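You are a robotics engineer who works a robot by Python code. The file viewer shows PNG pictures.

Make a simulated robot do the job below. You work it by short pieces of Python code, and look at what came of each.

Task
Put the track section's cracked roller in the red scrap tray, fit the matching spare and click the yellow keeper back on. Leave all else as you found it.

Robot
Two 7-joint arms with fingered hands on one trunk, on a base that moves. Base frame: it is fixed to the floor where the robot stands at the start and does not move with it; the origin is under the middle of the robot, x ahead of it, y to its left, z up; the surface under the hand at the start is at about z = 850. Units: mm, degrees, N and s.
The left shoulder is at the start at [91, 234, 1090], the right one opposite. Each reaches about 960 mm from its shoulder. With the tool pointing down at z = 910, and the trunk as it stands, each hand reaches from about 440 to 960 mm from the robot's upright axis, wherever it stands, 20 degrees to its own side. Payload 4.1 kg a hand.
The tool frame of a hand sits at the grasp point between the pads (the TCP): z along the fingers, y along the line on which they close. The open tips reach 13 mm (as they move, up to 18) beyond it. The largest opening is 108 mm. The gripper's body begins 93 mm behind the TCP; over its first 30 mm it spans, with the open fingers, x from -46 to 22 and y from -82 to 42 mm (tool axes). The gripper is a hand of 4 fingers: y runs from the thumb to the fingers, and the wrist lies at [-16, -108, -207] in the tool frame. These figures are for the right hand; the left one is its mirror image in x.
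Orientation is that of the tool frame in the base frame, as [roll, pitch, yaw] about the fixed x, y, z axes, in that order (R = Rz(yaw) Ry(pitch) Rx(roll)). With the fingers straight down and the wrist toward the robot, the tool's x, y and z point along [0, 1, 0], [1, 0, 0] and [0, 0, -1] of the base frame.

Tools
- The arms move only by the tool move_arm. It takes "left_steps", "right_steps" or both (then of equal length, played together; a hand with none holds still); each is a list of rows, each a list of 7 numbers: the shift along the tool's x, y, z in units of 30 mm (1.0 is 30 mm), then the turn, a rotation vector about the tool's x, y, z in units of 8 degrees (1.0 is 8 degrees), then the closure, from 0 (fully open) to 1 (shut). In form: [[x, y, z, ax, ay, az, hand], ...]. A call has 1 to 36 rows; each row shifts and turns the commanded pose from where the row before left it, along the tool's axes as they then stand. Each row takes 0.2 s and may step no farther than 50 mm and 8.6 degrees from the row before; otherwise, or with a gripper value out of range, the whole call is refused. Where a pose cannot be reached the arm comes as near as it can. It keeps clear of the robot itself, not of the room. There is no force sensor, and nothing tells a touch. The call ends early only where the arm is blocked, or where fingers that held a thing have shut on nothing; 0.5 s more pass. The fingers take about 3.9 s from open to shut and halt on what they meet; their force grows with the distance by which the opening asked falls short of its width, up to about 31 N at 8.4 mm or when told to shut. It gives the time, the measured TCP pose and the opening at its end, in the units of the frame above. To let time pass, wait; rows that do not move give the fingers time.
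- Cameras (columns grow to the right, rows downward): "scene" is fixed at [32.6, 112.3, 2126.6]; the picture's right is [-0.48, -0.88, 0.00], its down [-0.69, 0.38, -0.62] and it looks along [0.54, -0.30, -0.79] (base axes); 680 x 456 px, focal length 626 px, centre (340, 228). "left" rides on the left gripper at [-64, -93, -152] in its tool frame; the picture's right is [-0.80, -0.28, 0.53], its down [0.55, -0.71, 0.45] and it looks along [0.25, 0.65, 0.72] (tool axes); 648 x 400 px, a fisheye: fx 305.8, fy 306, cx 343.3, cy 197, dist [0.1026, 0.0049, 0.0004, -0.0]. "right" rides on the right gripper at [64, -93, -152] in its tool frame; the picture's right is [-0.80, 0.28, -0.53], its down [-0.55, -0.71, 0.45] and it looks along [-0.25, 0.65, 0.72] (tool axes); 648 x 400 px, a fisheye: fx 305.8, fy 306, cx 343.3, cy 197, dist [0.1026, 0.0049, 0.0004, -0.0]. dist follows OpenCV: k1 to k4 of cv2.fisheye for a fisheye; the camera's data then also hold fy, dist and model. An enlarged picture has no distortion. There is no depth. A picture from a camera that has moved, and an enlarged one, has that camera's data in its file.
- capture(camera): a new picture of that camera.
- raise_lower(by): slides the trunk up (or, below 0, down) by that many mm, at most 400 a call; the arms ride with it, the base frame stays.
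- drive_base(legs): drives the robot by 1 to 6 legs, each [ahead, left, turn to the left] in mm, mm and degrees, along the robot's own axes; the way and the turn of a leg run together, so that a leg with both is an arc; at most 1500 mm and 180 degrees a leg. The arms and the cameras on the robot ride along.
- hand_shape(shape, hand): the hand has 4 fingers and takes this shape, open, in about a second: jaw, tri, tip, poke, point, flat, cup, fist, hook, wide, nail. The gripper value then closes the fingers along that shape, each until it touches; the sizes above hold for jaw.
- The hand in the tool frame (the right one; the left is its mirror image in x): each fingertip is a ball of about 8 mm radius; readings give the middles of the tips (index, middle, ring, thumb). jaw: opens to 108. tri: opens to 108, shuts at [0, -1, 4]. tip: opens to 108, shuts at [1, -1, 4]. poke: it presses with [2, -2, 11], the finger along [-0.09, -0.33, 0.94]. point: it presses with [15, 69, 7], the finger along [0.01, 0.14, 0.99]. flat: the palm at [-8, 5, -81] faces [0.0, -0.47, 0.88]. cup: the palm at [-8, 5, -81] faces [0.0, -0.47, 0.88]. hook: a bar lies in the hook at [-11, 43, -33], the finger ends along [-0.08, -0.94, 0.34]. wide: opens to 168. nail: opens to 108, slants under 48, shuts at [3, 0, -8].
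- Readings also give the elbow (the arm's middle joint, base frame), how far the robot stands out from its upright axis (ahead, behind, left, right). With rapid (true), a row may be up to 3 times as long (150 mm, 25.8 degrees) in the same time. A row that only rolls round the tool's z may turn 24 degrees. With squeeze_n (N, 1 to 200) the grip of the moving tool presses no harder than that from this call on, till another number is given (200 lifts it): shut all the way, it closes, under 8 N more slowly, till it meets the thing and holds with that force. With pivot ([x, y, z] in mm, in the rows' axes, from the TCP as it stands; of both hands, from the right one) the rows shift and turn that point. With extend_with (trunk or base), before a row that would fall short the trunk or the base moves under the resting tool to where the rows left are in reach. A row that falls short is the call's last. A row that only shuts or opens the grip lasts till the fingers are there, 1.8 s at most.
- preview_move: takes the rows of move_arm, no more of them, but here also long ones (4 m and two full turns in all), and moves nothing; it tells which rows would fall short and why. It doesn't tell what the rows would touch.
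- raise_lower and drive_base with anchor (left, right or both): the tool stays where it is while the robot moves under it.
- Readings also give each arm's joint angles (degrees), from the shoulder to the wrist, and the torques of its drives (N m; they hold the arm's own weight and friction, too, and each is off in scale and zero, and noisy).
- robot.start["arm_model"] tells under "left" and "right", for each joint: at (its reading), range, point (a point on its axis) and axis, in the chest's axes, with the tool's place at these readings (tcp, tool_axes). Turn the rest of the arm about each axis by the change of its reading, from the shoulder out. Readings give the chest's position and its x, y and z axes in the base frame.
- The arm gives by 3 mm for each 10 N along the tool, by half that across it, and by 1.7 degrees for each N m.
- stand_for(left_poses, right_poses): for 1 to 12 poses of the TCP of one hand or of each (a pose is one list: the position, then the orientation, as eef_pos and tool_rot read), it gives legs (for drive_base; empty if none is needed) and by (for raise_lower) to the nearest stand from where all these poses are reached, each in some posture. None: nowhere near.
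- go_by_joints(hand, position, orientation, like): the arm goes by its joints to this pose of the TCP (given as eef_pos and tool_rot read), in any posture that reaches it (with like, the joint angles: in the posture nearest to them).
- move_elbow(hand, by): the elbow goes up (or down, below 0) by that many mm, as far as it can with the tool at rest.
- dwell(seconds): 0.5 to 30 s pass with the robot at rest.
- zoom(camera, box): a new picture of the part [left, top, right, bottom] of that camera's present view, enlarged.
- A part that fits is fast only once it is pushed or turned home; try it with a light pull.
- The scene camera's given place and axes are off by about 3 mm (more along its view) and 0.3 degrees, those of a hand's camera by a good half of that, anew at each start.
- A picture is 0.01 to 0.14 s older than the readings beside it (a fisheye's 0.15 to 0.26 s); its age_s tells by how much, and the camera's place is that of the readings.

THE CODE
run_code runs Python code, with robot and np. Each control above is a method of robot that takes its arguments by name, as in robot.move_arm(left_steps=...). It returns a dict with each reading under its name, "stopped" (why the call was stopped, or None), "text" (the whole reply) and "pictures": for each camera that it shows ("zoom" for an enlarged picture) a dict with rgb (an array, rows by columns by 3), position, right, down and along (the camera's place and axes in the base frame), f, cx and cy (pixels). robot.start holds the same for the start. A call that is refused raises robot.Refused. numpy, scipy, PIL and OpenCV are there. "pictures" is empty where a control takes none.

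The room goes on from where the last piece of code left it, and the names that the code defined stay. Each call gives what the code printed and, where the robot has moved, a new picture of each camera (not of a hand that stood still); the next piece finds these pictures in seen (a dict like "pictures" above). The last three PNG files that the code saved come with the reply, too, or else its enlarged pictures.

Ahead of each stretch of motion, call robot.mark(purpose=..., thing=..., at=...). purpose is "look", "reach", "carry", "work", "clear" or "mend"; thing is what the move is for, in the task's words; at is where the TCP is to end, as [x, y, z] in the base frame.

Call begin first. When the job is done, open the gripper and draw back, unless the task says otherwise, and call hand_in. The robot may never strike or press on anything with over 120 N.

Request:
begin()

```text
The code runs in /workdir/runs/start0.
time: 0.0
left_eef_pos: [584.9, 181.1, 1076.3]
left_tool_rot: [-179.9, 0.0, 90.0]
left_finger_gap: 107.8
left_shape: jaw
left_fingertips: [[-8.8, 60.5, 3.9], [10.4, 62.0, 4.2], [28.0, 62.1, -0.1], [7.7, -60.3, 2.4]]
left_joint angles: [78.0, 62.0, -41.6, 128.6, 72.9, -103.2, 76.2]
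left_joint torques: [19.64, 7.47, 10.12, -2.7, -1.47, 0.23, -0.32]
left_elbow: [377.3, 486.8, 1132.7]
right_eef_pos: [626.9, -314.4, 1049.8]
right_tool_rot: [-179.9, 0.0, 89.9]
right_finger_gap: 107.6
right_shape: jaw
right_fingertips: [[9.5, 60.9, 3.3], [-10.1, 62.2, 4.0], [-28.5, 62.3, 0.3], [-6.9, -60.7, 1.5]]
right_joint angles: [68.0, 74.5, -33.6, 98.4, -105.3, 88.5, -144.4]
right_joint torques: [20.51, 10.0, 7.98, -0.02, 0.4, -0.85, 0.21]
right_elbow: [303.6, -547.7, 1124.9]
trunk travel left (down, up): [-580.0, 360.0]
robot x, y, heading: [1.2, 0.2, -0.2]
stands out: [708.0, 289.0, 565.0, 631.0]
chest position: [4.5, -1.0, 1072.5]
chest axes: [[1.0, 0.0, -0.0041], [0.0, 1.0, 0.0005], [0.0041, -0.0005, 1.0]]
at 0 s; pictures: scene, right, left
```

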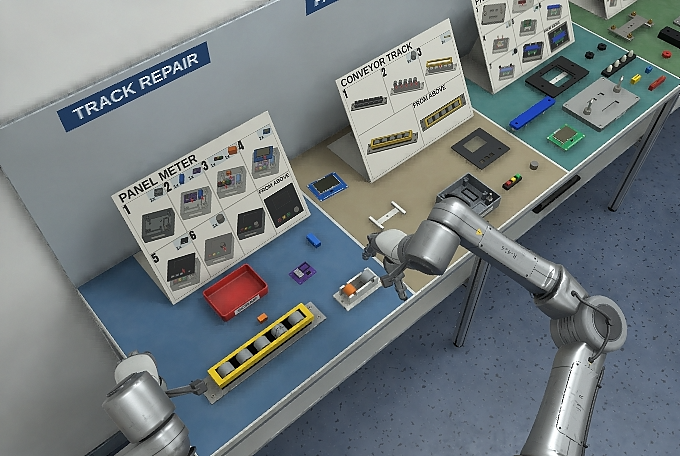

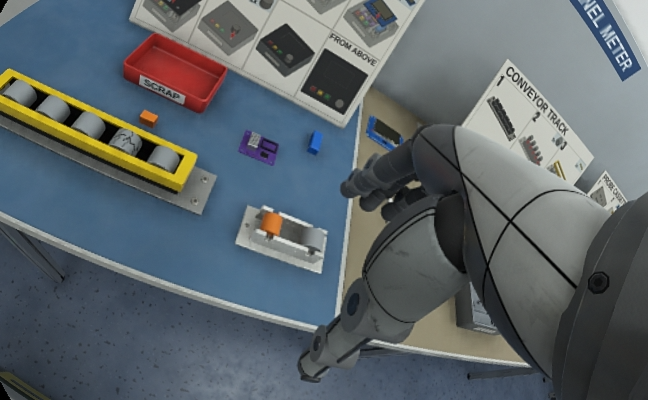

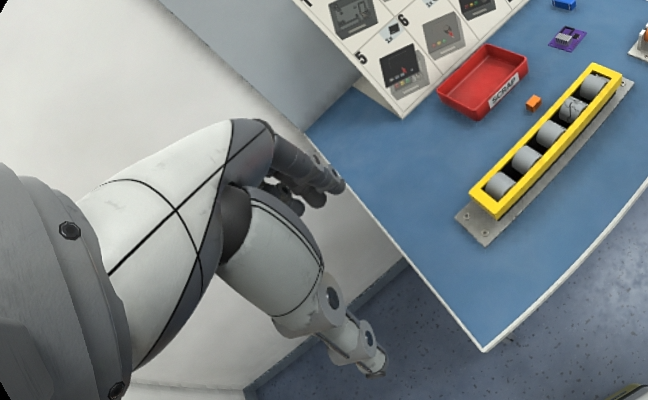

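```python
from PIL import Image
import json
def save(p,name):
    Image.fromarray(p['rgb']).save(name)
print(robot.start.keys())
for c,p in robot.start['pictures'].items():
    print(c,{k:v for k,v in p.items() if k!='rgb'})
z1=robot.zoom(camera='scene',box=[195,290,345,410])['pictures']['zoom']
z2=robot.zoom(camera='scene',box=[320,255,400,320])['pictures']['zoom']
z3=robot.zoom(camera='scene',box=[330,20,480,185])['pictures']['zoom']
print({k:v for k,v in z1.items() if k!='rgb'}, z1['rgb'].shape)
```

```text
dict_keys(['stopped', 'text', 'time', 'left_eef_pos', 'left_tool_rot', 'left_finger_gap', 'left_shape', 'left_fingertips', 'left_joint angles', 'left_joint torques', 'left_elbow', 'right_eef_pos', 'right_tool_rot', 'right_finger_gap', 'right_shape', 'right_fingertips', 'right_joint angles', 'right_joint torques', 'right_elbow', 'trunk travel left (down, up)', 'robot x, y, heading', 'stands out', 'chest position', 'chest axes', 'pictures', 'arm_model'])
scene {'position': array([  32.6,  112.3, 2126.6]), 'right': array([-0.481 , -0.8767,  0.    ]), 'down': array([-0.6909,  0.3791, -0.6157]), 'along': array([ 0.5397, -0.2962, -0.788 ]), 'f': 626.4, 'cx': 340.0, 'cy': 228.0, 'age_s': 0.074}
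right {'position': array([ 534.4, -250.3, 1202.4]), 'right': array([ 0.2854, -0.7988,  0.5296]), 'down': array([-0.7055, -0.5491, -0.448 ]), 'along': array([ 0.6486, -0.2457, -0.7203]), 'f': 305.8, 'cx': 343.3, 'cy': 197.0, 'fy': 306.0, 'dist': array([ 0.1026,  0.0049,  0.0004, -0.    ]), 'model': 'fisheye', 'age_s': 0.168}
left {'position': array([ 493.4,  116.9, 1228.1]), 'right': array([-0.2842, -0.7967, -0.5333]), 'down': array([-0.7046,  0.5509, -0.4472]), 'along': array([ 0.6501,  0.2487, -0.718 ]), 'f': 305.8, 'cx': 343.3, 'cy': 197.0, 'fy': 306.0, 'dist': array([ 0.1026,  0.0049,  0.0004, -0.    ]), 'model': 'fisheye', 'age_s': 0.222}
{'position': array([  32.6,  112.3, 2126.6]), 'right': array([-0.481 , -0.8767,  0.    ]), 'down': array([-0.6909,  0.3791, -0.6157]), 'along': array([ 0.5397, -0.2962, -0.788 ]), 'f': 2380.4, 'cx': 606.0, 'cy': -235.6, 'age_s': 0.074} (456, 680, 3)
at 0 s; pictures: 002_zoom.png, 003_zoom.png, 004_zoom.png
```

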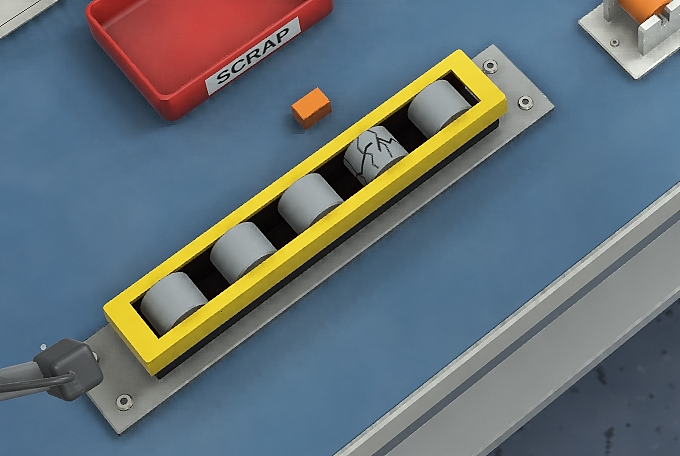

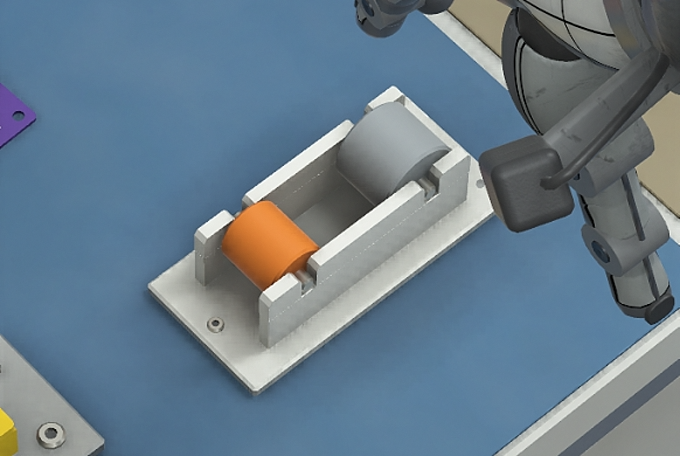

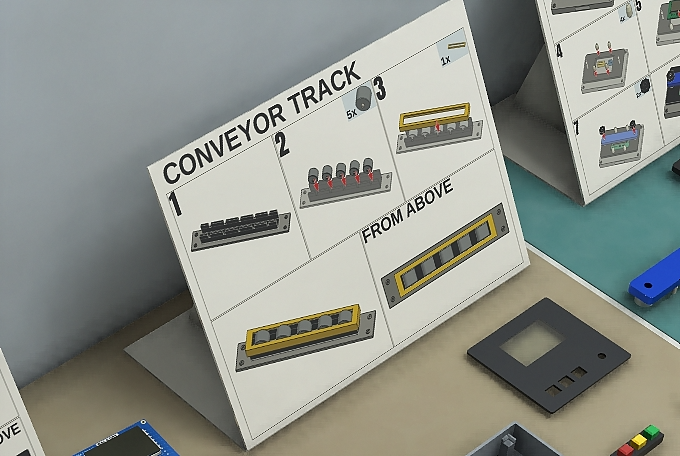

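```python
z4=robot.zoom(camera='scene',box=[410,45,470,85])['pictures']['zoom']
z5=robot.zoom(camera='scene',box=[345,70,430,125])['pictures']['zoom']
z6=robot.zoom(camera='scene',box=[360,90,475,165])['pictures']['zoom']
```

```text
at 0 s; pictures: 005_zoom.png, 006_zoom.png, 007_zoom.png
```

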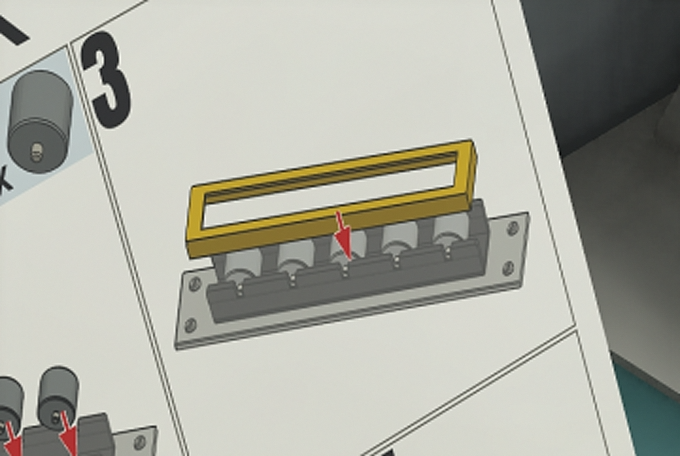

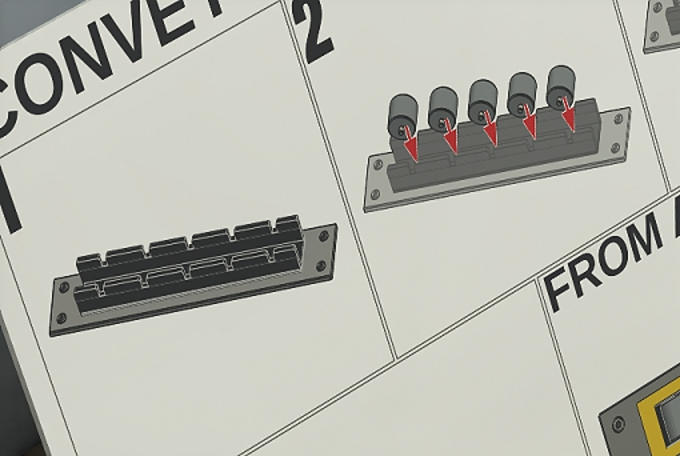

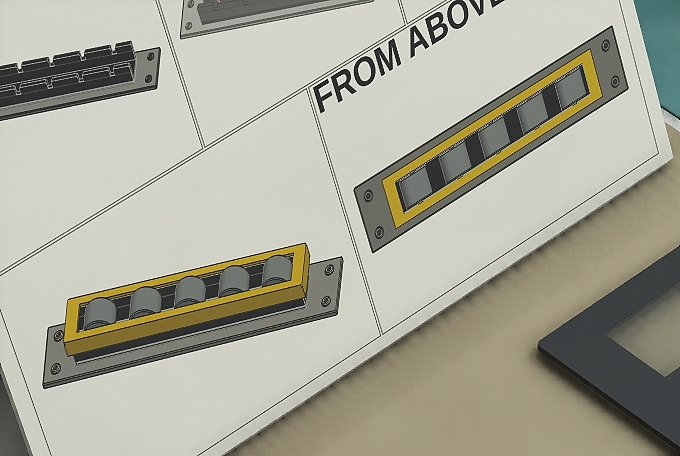

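```python
zr1=robot.zoom(camera='right',box=[0,60,230,220])['pictures']['zoom']
zr2=robot.zoom(camera='right',box=[225,195,345,280])['pictures']['zoom']
zl1=robot.zoom(camera='left',box=[440,50,648,255])['pictures']['zoom']
for z in (zr1,zr2,zl1): print({k:v for k,v in z.items() if k!='rgb'}, z['rgb'].shape)
```

```text
{'position': array([ 534.4, -250.3, 1202.4]), 'right': array([ 0.2854, -0.7988,  0.5296]), 'down': array([-0.7055, -0.5491, -0.448 ]), 'along': array([ 0.6486, -0.2457, -0.7203]), 'f': 487.6, 'cx': 834.7, 'cy': 464.2, 'age_s': 0.168} (648, 648, 3)
{'position': array([ 534.4, -250.3, 1202.4]), 'right': array([ 0.2854, -0.7988,  0.5296]), 'down': array([-0.7055, -0.5491, -0.448 ]), 'along': array([ 0.6486, -0.2457, -0.7203]), 'f': 1566.3, 'cx': 638.7, 'cy': 105.1, 'age_s': 0.168} (648, 648, 3)
{'position': array([ 493.4,  116.9, 1228.1]), 'right': array([-0.2842, -0.7967, -0.5333]), 'down': array([-0.7046,  0.5509, -0.4472]), 'along': array([ 0.6501,  0.2487, -0.718 ]), 'f': 603.6, 'cx': -196.5, 'cy': 452.0, 'age_s': 0.222} (648, 648, 3)
at 0 s; pictures: 008_zoom.png, 009_zoom.png, 010_zoom.png
```

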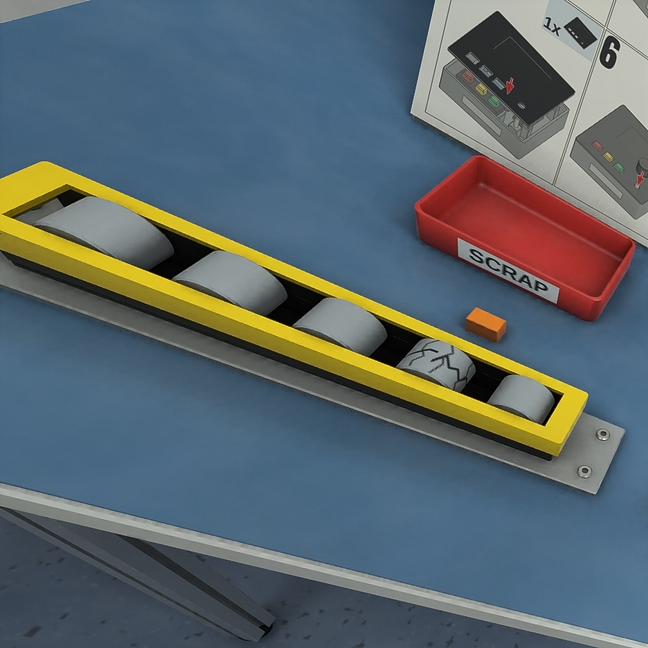

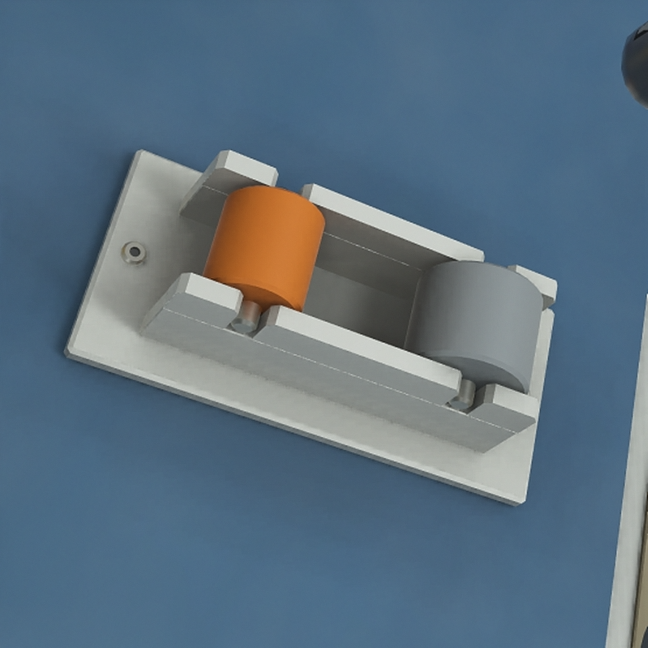

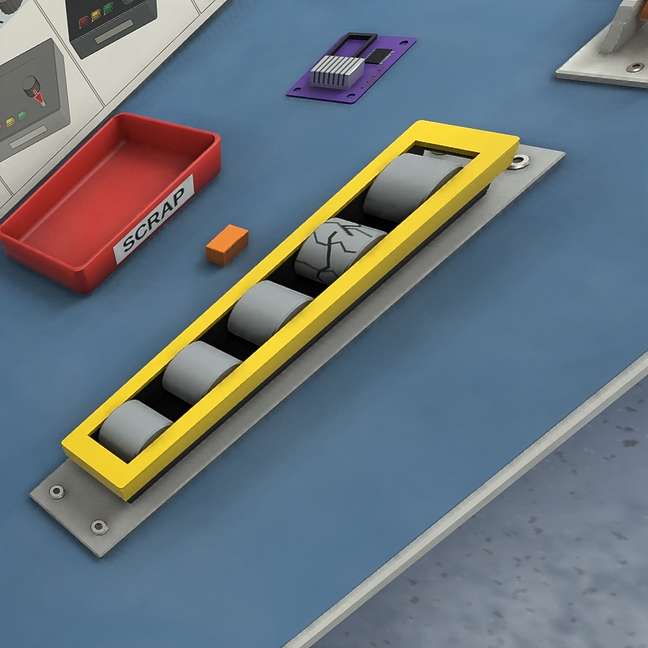

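```python
import cv2
from scipy.spatial.transform import Rotation as Rot
np.set_printoptions(precision=1,suppress=True,linewidth=160)
def ray(p,u,v):
    if p.get('model')=='fisheye':
        K=np.array([[p['f'],0,p['cx']],[0,p['fy'],p['cy']],[0,0,1]])
        x,y=cv2.fisheye.undistortPoints(np.array([[[u,v]]],float),K,np.array(p['dist'],float))[0,0]
    else:
        x=(u-p['cx'])/p['f']; y=(v-p['cy'])/p['f']
    d=np.array(p['along'])+x*np.array(p['right'])+y*np.array(p['down'])
    return np.array(p['position'],float),d/np.linalg.norm(d)
def onz(p,u,v,z):
    o,d=ray(p,u,v); return o+d*(z-o[2])/d[2]
def tri(*obs):
    A=np.zeros((3,3));b=np.zeros(3);rs=[]
    for p,u,v in obs:
        o,d=ray(p,u,v);M=np.eye(3)-np.outer(d,d);A+=M;b+=M@o;rs.append((o,M))
    X=np.linalg.solve(A,b)
    return X,[round(float(np.linalg.norm(M@(X-o))),1) for o,M in rs]
def proj(p,X):
    X=np.atleast_2d(X)-np.array(p['position'])
    c=np.stack([X@p['right'],X@p['down'],X@p['along']],1)
    if p.get('model')=='fisheye':
        K=np.array([[p['f'],0,p['cx']],[0,p['fy'],p['cy']],[0,0,1]])
        return cv2.fisheye.projectPoints(c[None],np.zeros(3),np.zeros(3),K,np.array(p['dist'],float))[0][0]
    return np.stack([c[:,0]/c[:,2]*p['f']+p['cx'],c[:,1]/c[:,2]*p['f']+p['cy']],1)
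# keeper top corners
print('keeper R far',tri((z1,459,49),(zr1,589,393),(zl1,419,120)))
print('keeper R near',tri((z1,507,96),(zr1,563,443),(zl1,520,137)))
print('keeper L far',tri((z1,103,306),(zr1,45,161),(zl1,61,442)))
print('keeper L near',tri((z1,148,362),(zl1,120,488)))
print('plate R near',tri((z1,555,105),(zr1,596,493),(zl1,566,152)))
print('plate R far',tri((z1,493,44),(zr1,626,429)))
print('plate L near',tri((z1,118,434),(zl1,101,556)))
print('screw R near',tri((z1,526,102),(zr1,585,471),(zl1,518,160)))
print('screw R far',tri((z1,491,66),(zr1,603,434)))
print('screw L near',tri((z1,124,402),(zl1,99,526)))
print('holder plate L near',tri((z2,254,391),(zr2,66,352)))
print('holder plate L far',tri((z2,149,285),(zr2,139,150),(zl1,556,71)))
print('holder screw',tri((z2,215,323),(zr2,134,251),(zl1,636,67)))
print('holder rail nearL',tri((z2,268,305),(zr2,186,292)))
print('holder rail farL',tri((z2,196,230),(zr2,228,150)))
```

```text
keeper R far (array([ 737.2, -170.1,  891. ]), [5.7, 2.2, 3.6])
keeper R near (array([ 695.4, -180.6,  889.4]), [5.9, 2.2, 3.6])
keeper L far (array([682. ,  80.3, 892.8]), [5.2, 1.2, 4.1])
keeper L near (array([663.6,  66.7, 838.9]), [4.0, 4.0])
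plate R near (array([ 694.1, -211.7,  854.3]), [5.6, 1.9, 3.8])
plate R far (array([ 747.4, -198.7,  857.4]), [4.1, 4.1])
plate L near (array([665. ,  96.7, 759. ]), [1.7, 1.7])
screw R near (array([ 703.1, -196.7,  857. ]), [5.7, 1.6, 4.1])
screw R far (array([ 732. , -189.4,  860.1]), [3.6, 3.6])
screw L near (array([685.2,  85.4, 755.7]), [3.0, 3.0])
holder plate L near (array([ 687.3, -265.5,  847.1]), [3.2, 3.2])
holder plate L far (array([ 739.8, -252.8,  854.5]), [5.7, 1.5, 4.2])
holder screw (array([ 715. , -265. ,  855.5]), [5.3, 1.8, 3.5])
holder rail nearL (array([ 701.6, -278.9,  872.7]), [3.7, 3.7])
holder rail farL (array([ 729.4, -268. ,  889.1]), [3.4, 3.4])
at 0 s; pictures: none, as the robot has not moved
```

```python
print('keeper R far',tri((zr1,589,393),(zl1,419,120)))
print('keeper R near',tri((zr1,563,443),(zl1,520,137)))
print('keeper L far',tri((zr1,45,161),(zl1,61,442)))
print('plate R near',tri((zr1,596,493),(zl1,566,152)))
print('screw R near',tri((zr1,585,471),(zl1,518,160)))
print('holder plate L far',tri((zr2,139,150),(zl1,556,71)))
print('holder screw',tri((zr2,134,251),(zl1,636,67)))
zr3=robot.zoom(camera='right',box=[105,115,225,225])['pictures']['zoom']
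zl2=robot.zoom(camera='left',box=[548,50,643,135])['pictures']['zoom']
zl3=robot.zoom(camera='left',box=[445,150,545,255])['pictures']['zoom']
```

```text
keeper R far (array([ 740.4, -170.2,  891.3]), [0.7, 0.7])
keeper R near (array([ 698.1, -180.2,  890.5]), [0.7, 0.7])
keeper L far (array([684.7,  81.1, 893.3]), [1.4, 1.4])
plate R near (array([ 696.5, -211.3,  855.7]), [1.0, 1.0])
screw R near (array([ 705.7, -196.4,  858.2]), [1.2, 1.2])
holder plate L far (array([ 742.8, -252.8,  855. ]), [1.3, 1.3])
holder screw (array([ 717.4, -264.9,  856.5]), [0.9, 0.9])
at 0 s; pictures: 011_zoom.png, 012_zoom.png, 013_zoom.png
```

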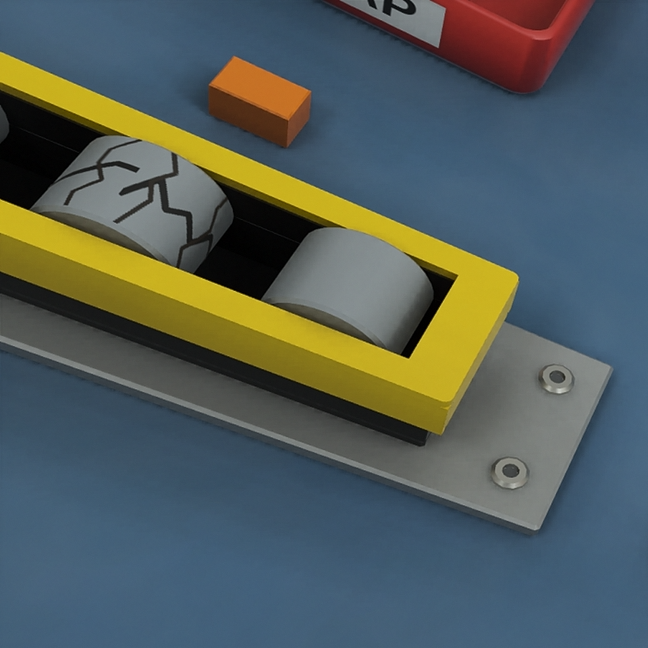

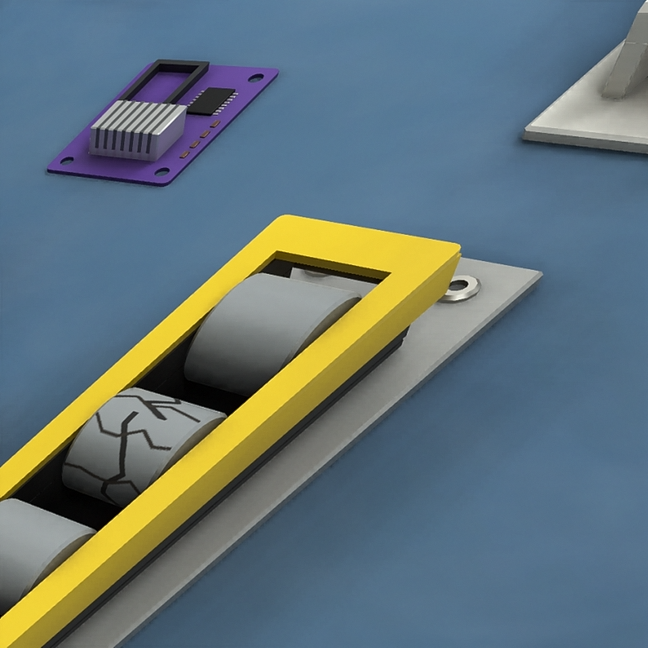

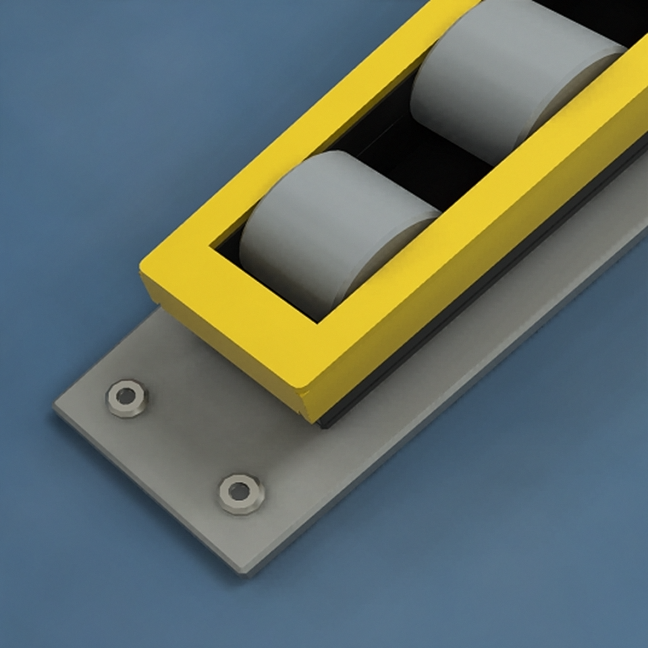

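```python
zs1=robot.zoom(camera='scene',box=[265,295,335,345])['pictures']['zoom']
zs2=robot.zoom(camera='scene',box=[195,345,265,410])['pictures']['zoom']
zs3=robot.zoom(camera='scene',box=[190,245,330,335])['pictures']['zoom']
```

```text
at 0 s; pictures: 014_zoom.png, 015_zoom.png, 016_zoom.png
```

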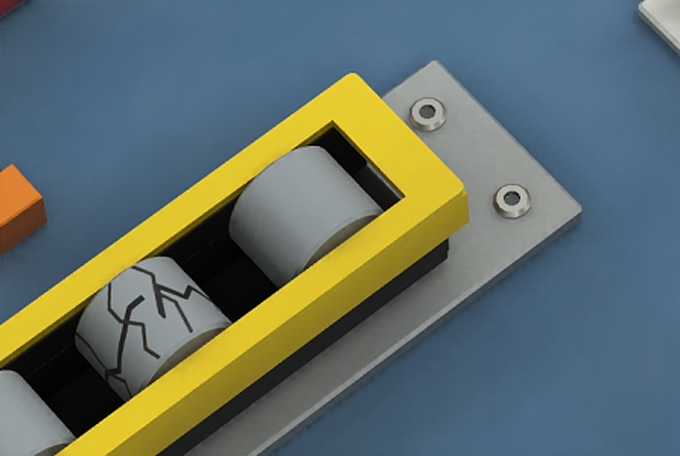

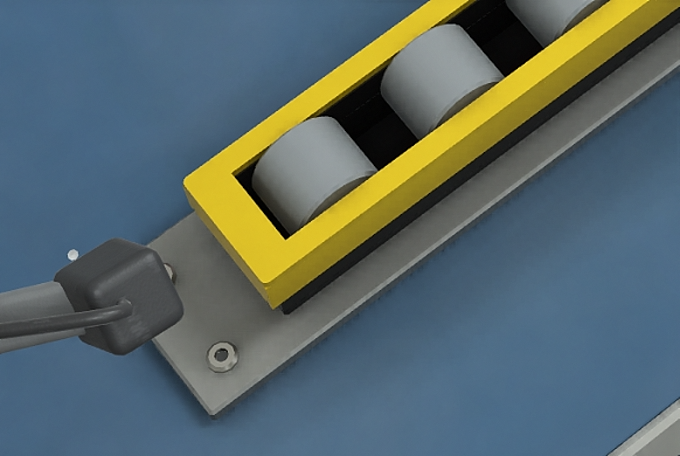

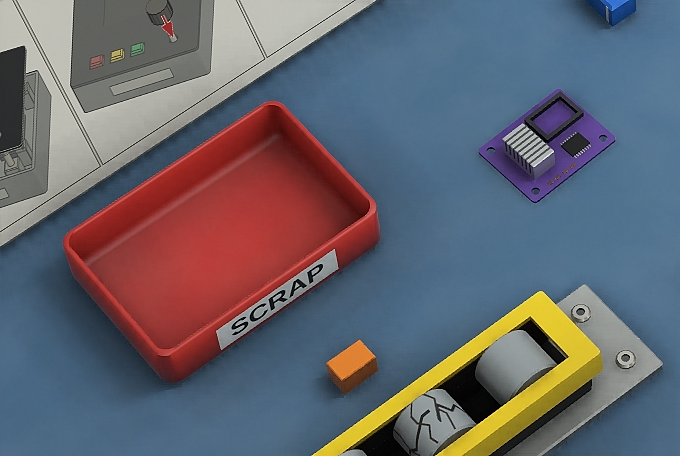

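```python
from scipy.optimize import least_squares
def corr(p,c):
    q=dict(p); R=Rot.from_rotvec(np.radians(c[3:6])).as_matrix()
    q['position']=np.array(p['position'])+c[:3]
    for k in('right','down','along'): q[k]=R@np.array(p[k])
    return q
names=['cx','cy','yaw','kz','kl','kw','wl','ww','pz','pl','pw','sl','sw','sz','kb']
x0=dict(cx=691,cy=-50,yaw=12.5,kz=891,kl=129,kw=22,wl=115,ww=14,pz=854,pl=158,pw=28,sl=145,sw=15,sz=856,kb=878)
# track coords: a = far(+)/near(-), b = left(+)/right(-)
def T(m,a,b,z):
    t=np.radians(m['yaw']); return np.array([m['cx']+a*np.cos(t)-b*np.sin(t),m['cy']+a*np.sin(t)+b*np.cos(t),z])
def pt(m,kind,sa,sb):
    if kind=='w': return T(m,sa*m['ww'],sb*m['wl'],m['kz'])
    if kind=='k': return T(m,sa*m['kw'],sb*m['kl'],m['kz'])
    if kind=='kb': return T(m,sa*m['kw'],sb*m['kl'],m['kb'])
    if kind=='p': return T(m,sa*m['pw'],sb*m['pl'],m['pz'])
    if kind=='s': return T(m,sa*m['sw'],sb*m['sl'],m['sz'])
obs=[('s',zs1,'w',1,-1,333,121),('s',zs1,'w',-1,-1,405,196),('s',zs1,'k',1,-1,353,70),('s',zs1,'k',-1,-1,467,189),('s',zs1,'p',1,-1,435,60),('s',zs1,'p',-1,-1,582,208),('s',zs1,'s',1,-1,428,112),('s',zs1,'s',-1,-1,512,199),('s',zs1,'kb',-1,-1,468,222),
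('s',zs2,'w',1,1,232,174),('s',zs2,'w',-1,1,285,239),('s',zs2,'k',1,1,181,181),('s',zs2,'k',-1,1,265,285),('s',zs2,'p',-1,1,211,415),('s',zs2,'s',-1,1,222,355),('s',zs2,'kb',-1,1,273,309),
('r',zr3,'w',1,-1,459,276),('r',zr3,'w',-1,-1,409,358),('r',zr3,'k',1,-1,521,275),('r',zr3,'k',-1,-1,449,406),('r',zr3,'p',1,-1,613,367),('r',zr3,'p',-1,-1,538,530),('r',zr3,'s',1,-1,557,377),('r',zr3,'s',-1,-1,511,470),('r',zr3,'kb',-1,-1,441,435),
('r',zr1,'w',1,1,69,184),('r',zr1,'w',-1,1,3,215),('r',zr1,'k',1,1,45,160),
('l',zl2,'w',1,-1,277,251),('l',zl2,'w',-1,-1,392,273),('l',zl2,'k',1,-1,281,213),('l',zl2,'k',-1,-1,464,244),('l',zl2,'p',-1,-1,543,271),('l',zl2,'s',-1,-1,458,285),
('l',zl3,'w',1,1,209,246),('l',zl3,'w',-1,1,317,324),('l',zl3,'k',1,1,136,267),('l',zl3,'k',-1,1,299,391),('l',zl3,'p',-1,1,243,574),('l',zl3,'p',1,1,52,404),('l',zl3,'s',1,1,126,396),('l',zl3,'s',-1,1,239,491),('l',zl3,'kb',-1,1,311,425)]
free={'hs':[('s',z2,215,323),('r',zr2,134,251),('l',zl1,636,67)],'hp':[('s',z2,148,285),('r',zr2,139,149),('l',zl2,523,130)],'hp2':[('s',z2,254,391),('r',zr2,65,352)]}
f0=np.array([[717,-265,856],[742,-253,854],[690,-265,854]],float)
def unpack(x):
    m=dict(zip(names,x[:len(names)])); n=len(names)
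    return m,{'s':x[n:n+6],'r':x[n+6:n+12],'l':x[n+12:n+18]},x[n+18:].reshape(-1,3)
def res(x):
    m,c,F=unpack(x);r=[]
    for cam,p,k,sa,sb,u,v in obs:
        r+=list((proj(corr(p,c[cam]),pt(m,k,sa,sb))[0]-[u,v])/1.5)
    for X,ob in zip(F,free.values()):
        for cam,p,u,v in ob: r+=list((proj(corr(p,c[cam]),X)[0]-[u,v])/1.5)
    r+=list(c['s']/[4,4,5,.3,.3,.3]);r+=list(c['r']/[1.8,1.8,1.8,.2,.2,.2]);r+=list(c['l']/[1.8,1.8,1.8,.2,.2,.2])
    return np.array(r)
s=least_squares(res,np.r_[[x0[k] for k in names],np.zeros(18),f0.ravel()])
M,C,F=unpack(s.x)
print({k:round(v,1) for k,v in M.items()}); print({k:np.round(v,2).tolist() for k,v in C.items()}); print(F); print(np.sqrt(np.mean(s.fun**2)), np.abs(s.fun).max())
print(np.sqrt(np.diag(np.linalg.inv(s.jac.T@s.jac)))[:15])
print(json.dumps(robot.start['arm_model'],default=lambda a:np.array(a).tolist()))
```

```text
{'cx': np.float64(690.7), 'cy': np.float64(-49.6), 'yaw': np.float64(12.2), 'kz': np.float64(892.1), 'kl': np.float64(128.6), 'kw': np.float64(22.4), 'wl': np.float64(115.6), 'ww': np.float64(14.3), 'pz': np.float64(856.5), 'pl': np.float64(159.1), 'pw': np.float64(29.4), 'sl': np.float64(146.5), 'sw': np.float64(16.9), 'sz': np.float64(859.5), 'kb': np.float64(875.2)}
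{'s': [0.07, 0.38, 2.59, 0.02, -0.28, -0.0], 'r': [1.03, 0.96, -0.34, -0.11, -0.03, -0.07], 'l': [-1.04, -1.03, 0.0, 0.02, 0.04, -0.01]}
[[ 716.7 -264.8  858. ]
 [ 742.4 -252.8  855.4]
 [ 687.7 -264.1  856.6]]
0.40547706527579247 1.071139249597877
[1.7 1.4 0.1 2.3 0.5 0.2 0.5 0.1 2.5 0.7 0.2 0.6 0.2 2.4 2.4]
{"left": {"at": [77.98, 62.02, -41.65, 128.57, 72.93, -103.19, 76.18], "range": [[-66.0, 170.0], [-23.0, 147.0], [-147.0, 147.0], [2.0, 144.0], [-164.0, 164.0], [-115.0, 115.0], [-172.0, 172.0]], "point": [[65.6, 166.2, 0.5], [86.8, 234.7, 17.0], [166.5, 317.1, 25.0], [371.6, 489.2, 58.5], [405.6, 394.5, 103.5], [466.2, 197.9, 214.5], [499.7, 197.9, 170.8]], "axis": [[0.0012, -0.9555, -0.295], [0.2044, -0.2886, 0.9354], [-0.6934, -0.7172, -0.0697], [0.3805, -0.2823, -0.8806], [-0.0461, 0.9453, -0.323], [-0.7713, -0.2392, -0.5899], [-0.6076, 0.0004, 0.7943]], "slides": [false, false, false, false, false, false, false], "tcp": [576.0, 181.6, 8.3], "tool_axes": [[0.0, 1.0, -0.0005], [1.0, 0.0, 0.0073], [0.0073, -0.0005, -1.0]]}, "right": {"at": [67.98, 74.52, -33.6, 98.36, -105.34, 88.46, -144.37], "range": [[-66.0, 170.0], [-23.0, 147.0], [-147.0, 147.0], [2.0, 144.0], [-164.0, 164.0], [-115.0, 115.0], [-172.0, 172.0]], "point": [[65.6, -165.1, 0.7], [85.7, -234.7, 13.8], [143.2, -333.9, 20.4], [300.6, -550.9, 51.3], [389.5, -514.1, 105.2], [507.8, -330.3, 188.0], [541.2, -330.3, 144.3]], "axis": [[-0.0012, -0.9552, 0.296], [-0.3712, -0.2744, -0.8871], [0.5002, -0.864, 0.058], [-0.4462, -0.1997, 0.8724], [0.6615, 0.5829, 0.4718], [-0.4633, 0.8124, -0.3542], [0.6073, 0.0, -0.7945]], "slides": [false, false, false, false, false, false, false], "tcp": [617.5, -314.2, -18.2], "tool_axes": [[-0.0006, 1.0, -0.0005], [1.0, 0.0006, 0.0069], [0.0069, -0.0005, -1.0]]}}
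at 0 s; pictures: none, as the robot has not moved
```

```python
from PIL import ImageDraw
def cs(p): return corr(p,C['s'])
def cr(p): return corr(p,C['r'])
def cl(p): return corr(p,C['l'])
def overlay(p,lines,name,scale=1.5,gamma=1.0,crop=None):
    rgb=p['rgb']
    if gamma!=1: rgb=(255*(rgb/255.)**gamma).astype(np.uint8)
    im=Image.fromarray(rgb); im=im.resize((int(im.width*scale),int(im.height*scale)),Image.LANCZOS); d=ImageDraw.Draw(im)
    for L in lines:
        uv=(proj(p,np.array(L)))*scale
        d.line([tuple(a) for a in uv],fill=(255,0,255),width=1)
    if crop: im=im.crop([c*scale for c in crop])
    im.save(name)
def cyl(c,yaw,r,hl):
    t=np.radians(yaw); a=np.array([np.cos(t),np.sin(t),0]); b=np.array([-np.sin(t),np.cos(t),0]); th=np.linspace(0,2*np.pi,60)
    return [[np.array(c)+s*hl*a+r*(np.cos(h)*b+np.sin(h)*np.array([0,0,1])) for h in th] for s in(-1,1)]
L=[]
for i in range(-2,3): L+=cyl(T(M,0,47*i,880),M['yaw'],17.5,12.5)
overlay(cs(zs1),L,'a.png');overlay(cr(zr3),L,'b.png');overlay(cl(zl3),L,'c.png')
```

```text
at 0 s; pictures: a.png, b.png, c.png
```

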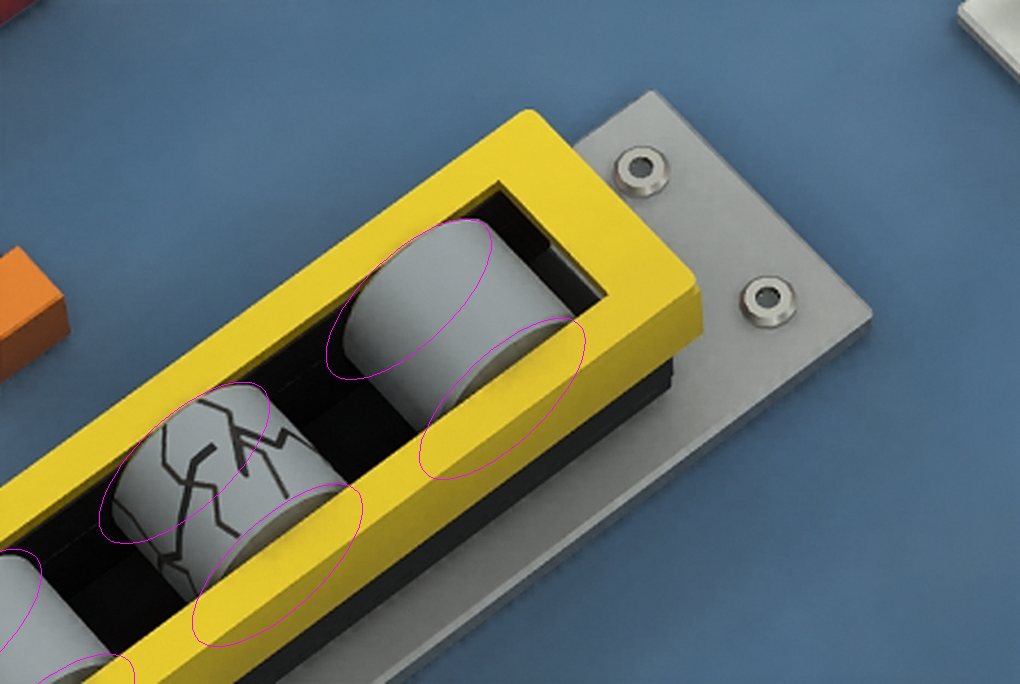

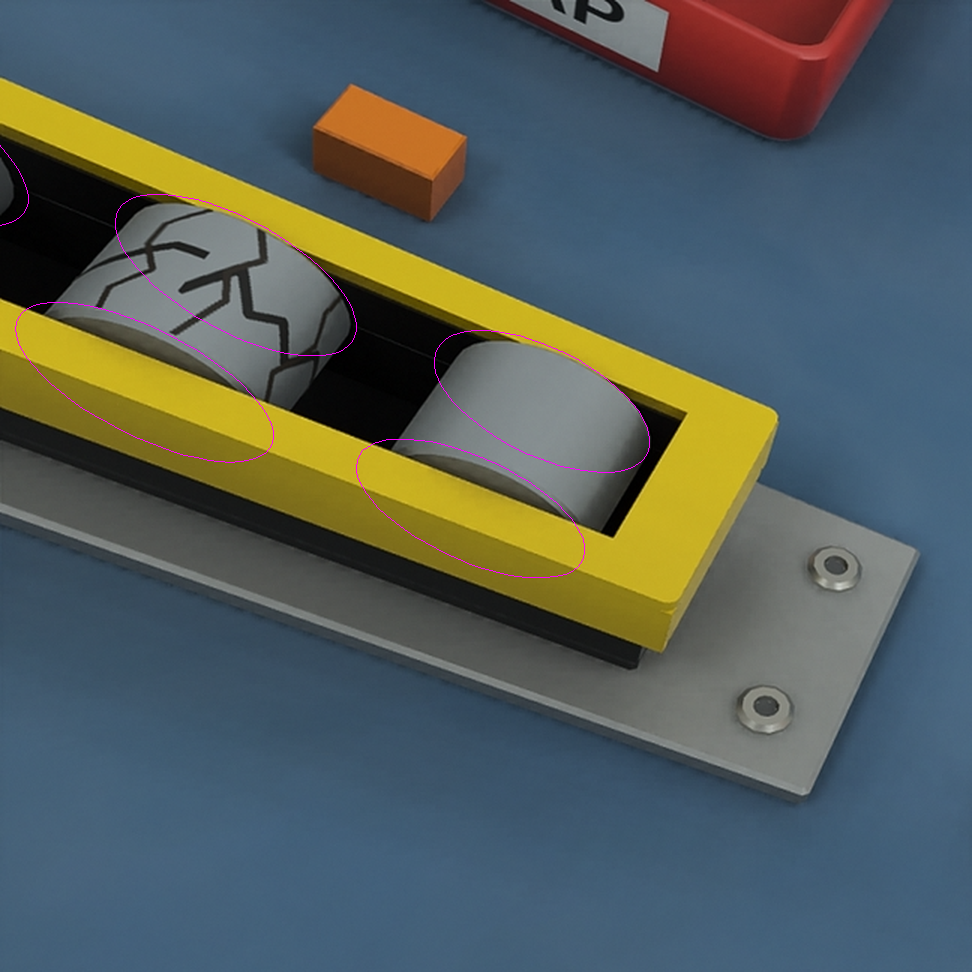

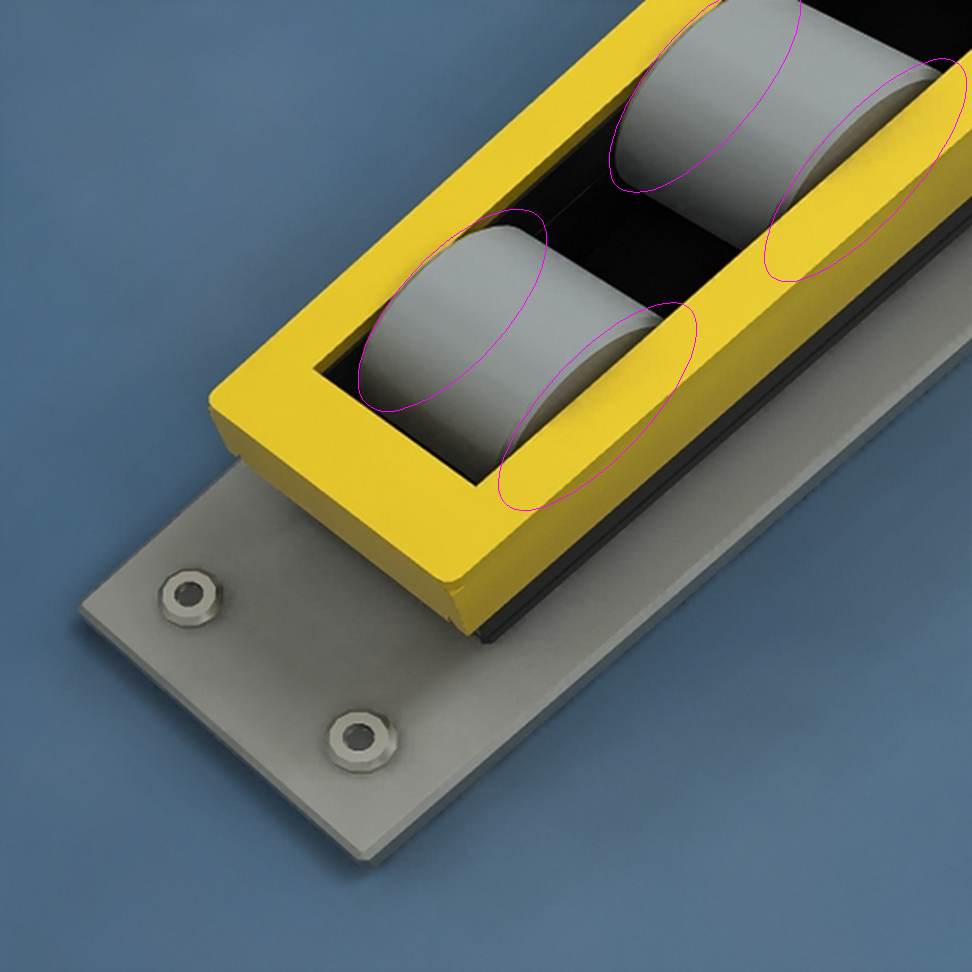

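```python
L=[]
for i in range(-2,3): L+=cyl(T(M,0,48*i,881.3),M['yaw'],16,12.2)
overlay(cr(zr3),L,'b.png',gamma=0.5);overlay(cl(zl3),L,'c.png',gamma=0.5)
for n,a,b in [('plate Lnear',(254,391),(65,352)),('rail near top L',(268,305),(186,292)),('near mid L',(316,266),(275,325)),('near mid R',(424,190),(457,392)),('near R end',(469,154),(536,418)),('far R end',(394,87),(557,280)),('far mid R',(346,121),(485,252)),('far mid L',(246,192),(312,184)),('near bottom L',(268,348),(139,335)),('near bottom R',(466,199),(481,452))]:
    print(n,tri((cs(z2),*a),(cr(zr2),*b)))
for n,a,b in [('tray FL',(61,240),(474,152)),('tray FR',(274,98),(638,238)),('tray NR',(379,205),(601,303)),('tray NL',(163,360),(411,206))]:
    print(n,tri((cs(zs3),*a),(cr(zr1),*b)))
print('orange block',tri((cs(zs3),351,360),(cr(zr3),260,88)))
zr4=robot.zoom(camera='right',box=[285,212,340,272])['pictures']['zoom']
save(zr4,'d.png')
```

```text
plate Lnear (array([ 687.6, -264. ,  856.9]), [0.3, 0.3])
rail near top L (array([ 704.7, -278.4,  876.5]), [0.2, 0.2])
near mid L (array([ 708.4, -299.2,  878.8]), [0.3, 0.3])
near mid R (array([ 708.7, -340.4,  894.8]), [0.0, 0.0])
near R end (array([ 710.8, -358.9,  899.9]), [0.3, 0.3])
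far R end (array([ 750. , -352.9,  894.1]), [0.2, 0.2])
far mid R (array([ 751.5, -335.3,  884.8]), [0.3, 0.3])
far mid L (array([ 739.8, -289.6,  888.5]), [0.6, 0.6])
near bottom L (array([ 699.4, -275.9,  858. ]), [0.2, 0.2])
near bottom R (array([ 702.2, -353.2,  888.6]), [0.0, 0.0])
tray FL (array([880. ,  18.3, 883.8]), [1.1, 1.1])
tray FR (array([ 908.3, -106. ,  886.3]), [1.4, 1.4])
tray NR (array([ 828.1, -125.6,  878.7]), [0.6, 0.6])
tray NL (array([797.1,  -0.3, 882.6]), [0.5, 0.5])
orange block (array([763.7, -80.1, 865.4]), [0.2, 0.2])
at 0 s; pictures: b.png, c.png, d.png
```

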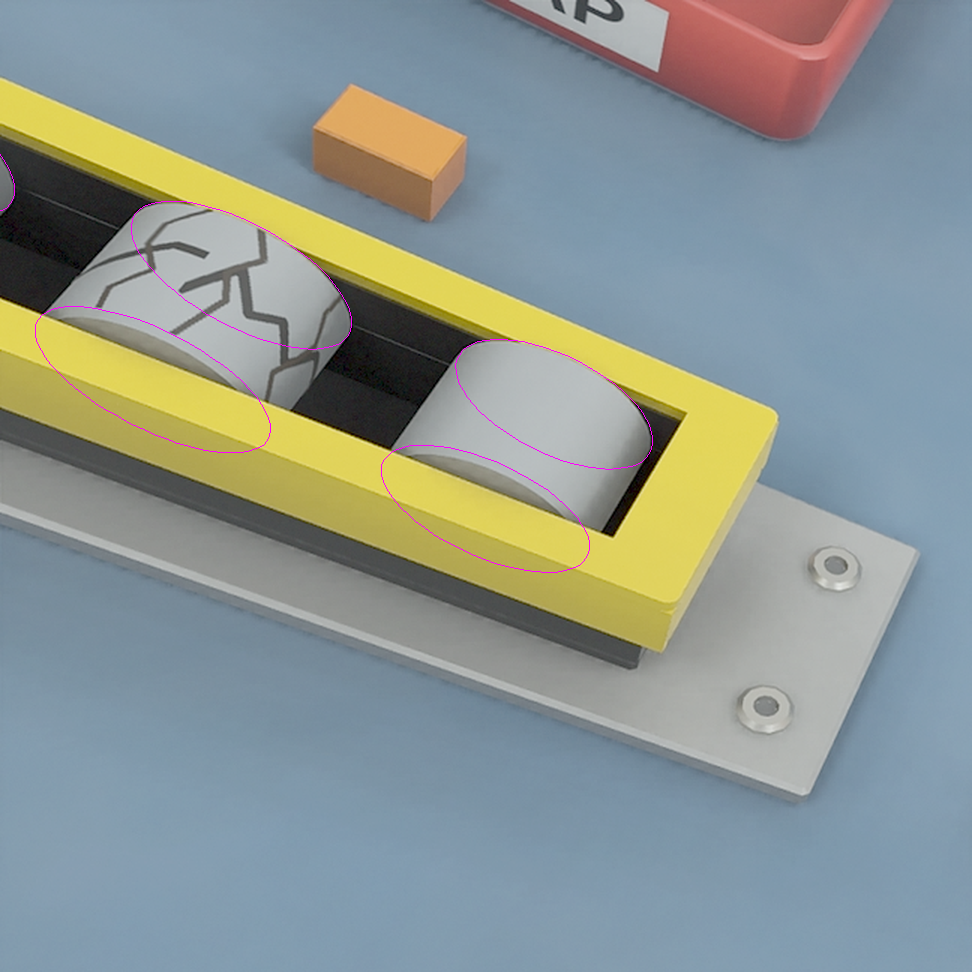

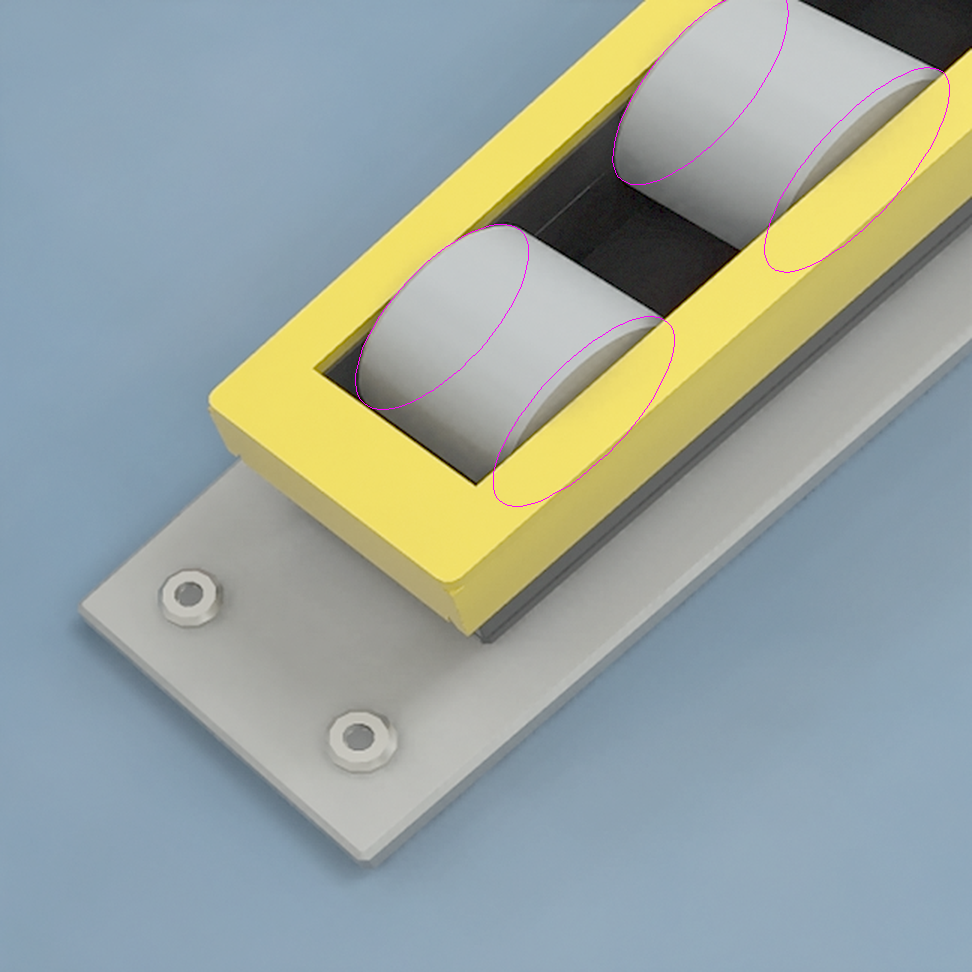

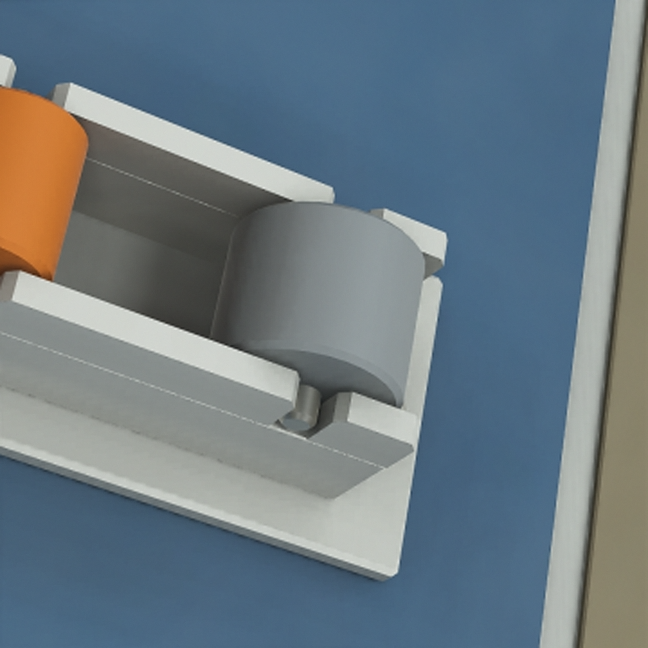

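```python
from scipy.spatial.transform import Slerp
from scipy.interpolate import CubicSpline, PchipInterpolator
def RR(rpy): return Rot.from_euler('xyz',rpy,degrees=True)
def down(yaw): return RR([180,0,yaw])
last=robot.start
cmd={h:[np.array(last[h+'_eef_pos'],float),RR(last[h+'_tool_rot']),0.0] for h in('left','right')}
def to_rows(h,poses):
    p,R,_=cmd[h]; rows=[]
    for q,Q,g in poses:
        rows.append([*(R.inv().apply(np.array(q)-p)/30),*(np.degrees((R.inv()*Q).as_rotvec())/8),float(g)]); p,R=np.array(q,float),Q
    return [[float(a) for a in r] for r in rows]
def path(h,pts,R1=None,g=None,step=32,n=None,rot_span=(0,1),ease=True):
    p0,R0,g0=cmd[h]; R1=R0 if R1 is None else R1; g=g0 if g is None else g
    P=np.array([p0]+[np.array(a,float) for a in pts]); d=np.r_[0,np.cumsum(np.maximum(np.linalg.norm(np.diff(P,axis=0),axis=1),1e-6))]
    f=PchipInterpolator(d/d[-1],P); ang=np.degrees((R0.inv()*R1).magnitude())
    k=1.3 if ease else 1
    if n is None: n=int(max(np.ceil(k*d[-1]/step),np.ceil(k*ang/8/(rot_span[1]-rot_span[0])),1))
    if ease and n>3:
        t=(np.arange(n)+.5)/n; w=np.minimum(1,np.minimum(t,1-t)/0.22+0.15); s=np.cumsum(w)/w.sum()
    else: s=np.arange(1,n+1)/n
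    s=np.clip(s,0,1)
    sl=Slerp([0,1],Rot.concatenate([R0,R1]))
    return [(f(a),sl(np.clip((a-rot_span[0])/(rot_span[1]-rot_span[0]),0,1)),g) for a in s]
def show(r,hs=('left','right')):
    print('t',r.get('time'),'stopped',r['stopped'])
    for h in hs:
        print(h,'pos',r[h+'_eef_pos'],'cmd',cmd[h][0],'rot',r[h+'_tool_rot'],'gap',r[h+'_finger_gap'],'\n  tips',r[h+'_fingertips'],'\n  q',r[h+'_joint angles'],'tq',r[h+'_joint torques'],'elbow',r[h+'_elbow'])
def run(left=None,right=None,preview=False,**kw):
    global last
    P={h:list(a) for h,a in(('left',left),('right',right)) if a}
    n=max(len(a) for a in P.values())
    for h in P: P[h]+= [P[h][-1]]*(n-len(P[h]))
    args={h+'_steps':to_rows(h,a) for h,a in P.items()}
    if preview:
        r=robot.preview_move(**args); print(n,'rows:',r['text']); return r
    r=robot.move_arm(**args,**kw); last=r
    for h,a in P.items(): cmd[h]=[np.array(a[-1][0],float),a[-1][1],a[-1][2]]
    show(r,P.keys())
    if r['stopped']: print(r['text'])
    return r
def clo(w): return 1-w/108
YAW=M['yaw']
print(T(M,0,-48,881.3))
run(left=path('left',[T(M,0,-3,950),T(M,0,-3,887)],down(90+YAW),clo(64)),preview=True)
run(right=path('right',[T(M,0,-48,960),T(M,0,-48,890)],down(180+YAW),clo(36),rot_span=(0,.8)),preview=True)
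print(robot.stand_for(right_poses=[[*T(M,0,-48,890),180,0,180+YAW-360],[850,-55,890,180,0,180+YAW-360],[733,-343,890,180,0,180+YAW-360]],left_poses=[[*T(M,0,-3,885),180,0,90+YAW]])['text'])
```

```text
[700.8 -96.6 881.3]
15 rows: every row is in reach
left fingertips at the last pose, as now bent (base frame): [[752.0, -49.0, 884.0], [749.0, -30.0, 884.0], [745.0, -12.0, 888.0], [629.0, -59.0, 886.0]]
21 rows: right hand would fall short: row 7, 8, 9, 10, 11, 12, 13, 14, 15, 16 (row 7: joint 7 at its end (1 is at the shoulder); short by 20.0 mm and 6.0 degrees; another posture of the arm reaches the last pose; with extend_with the robot looks for a place from which the rows are in reach)
right fingertips at the last pose, as now bent (base frame): [[677.0, -39.0, 887.0], [695.0, -34.0, 887.0], [713.0, -30.0, 891.0], [718.0, -155.0, 889.0]]
legs: [[225.0, 0.0, 0.0]]
by: 0.0
at 0 s; pictures: scene
```

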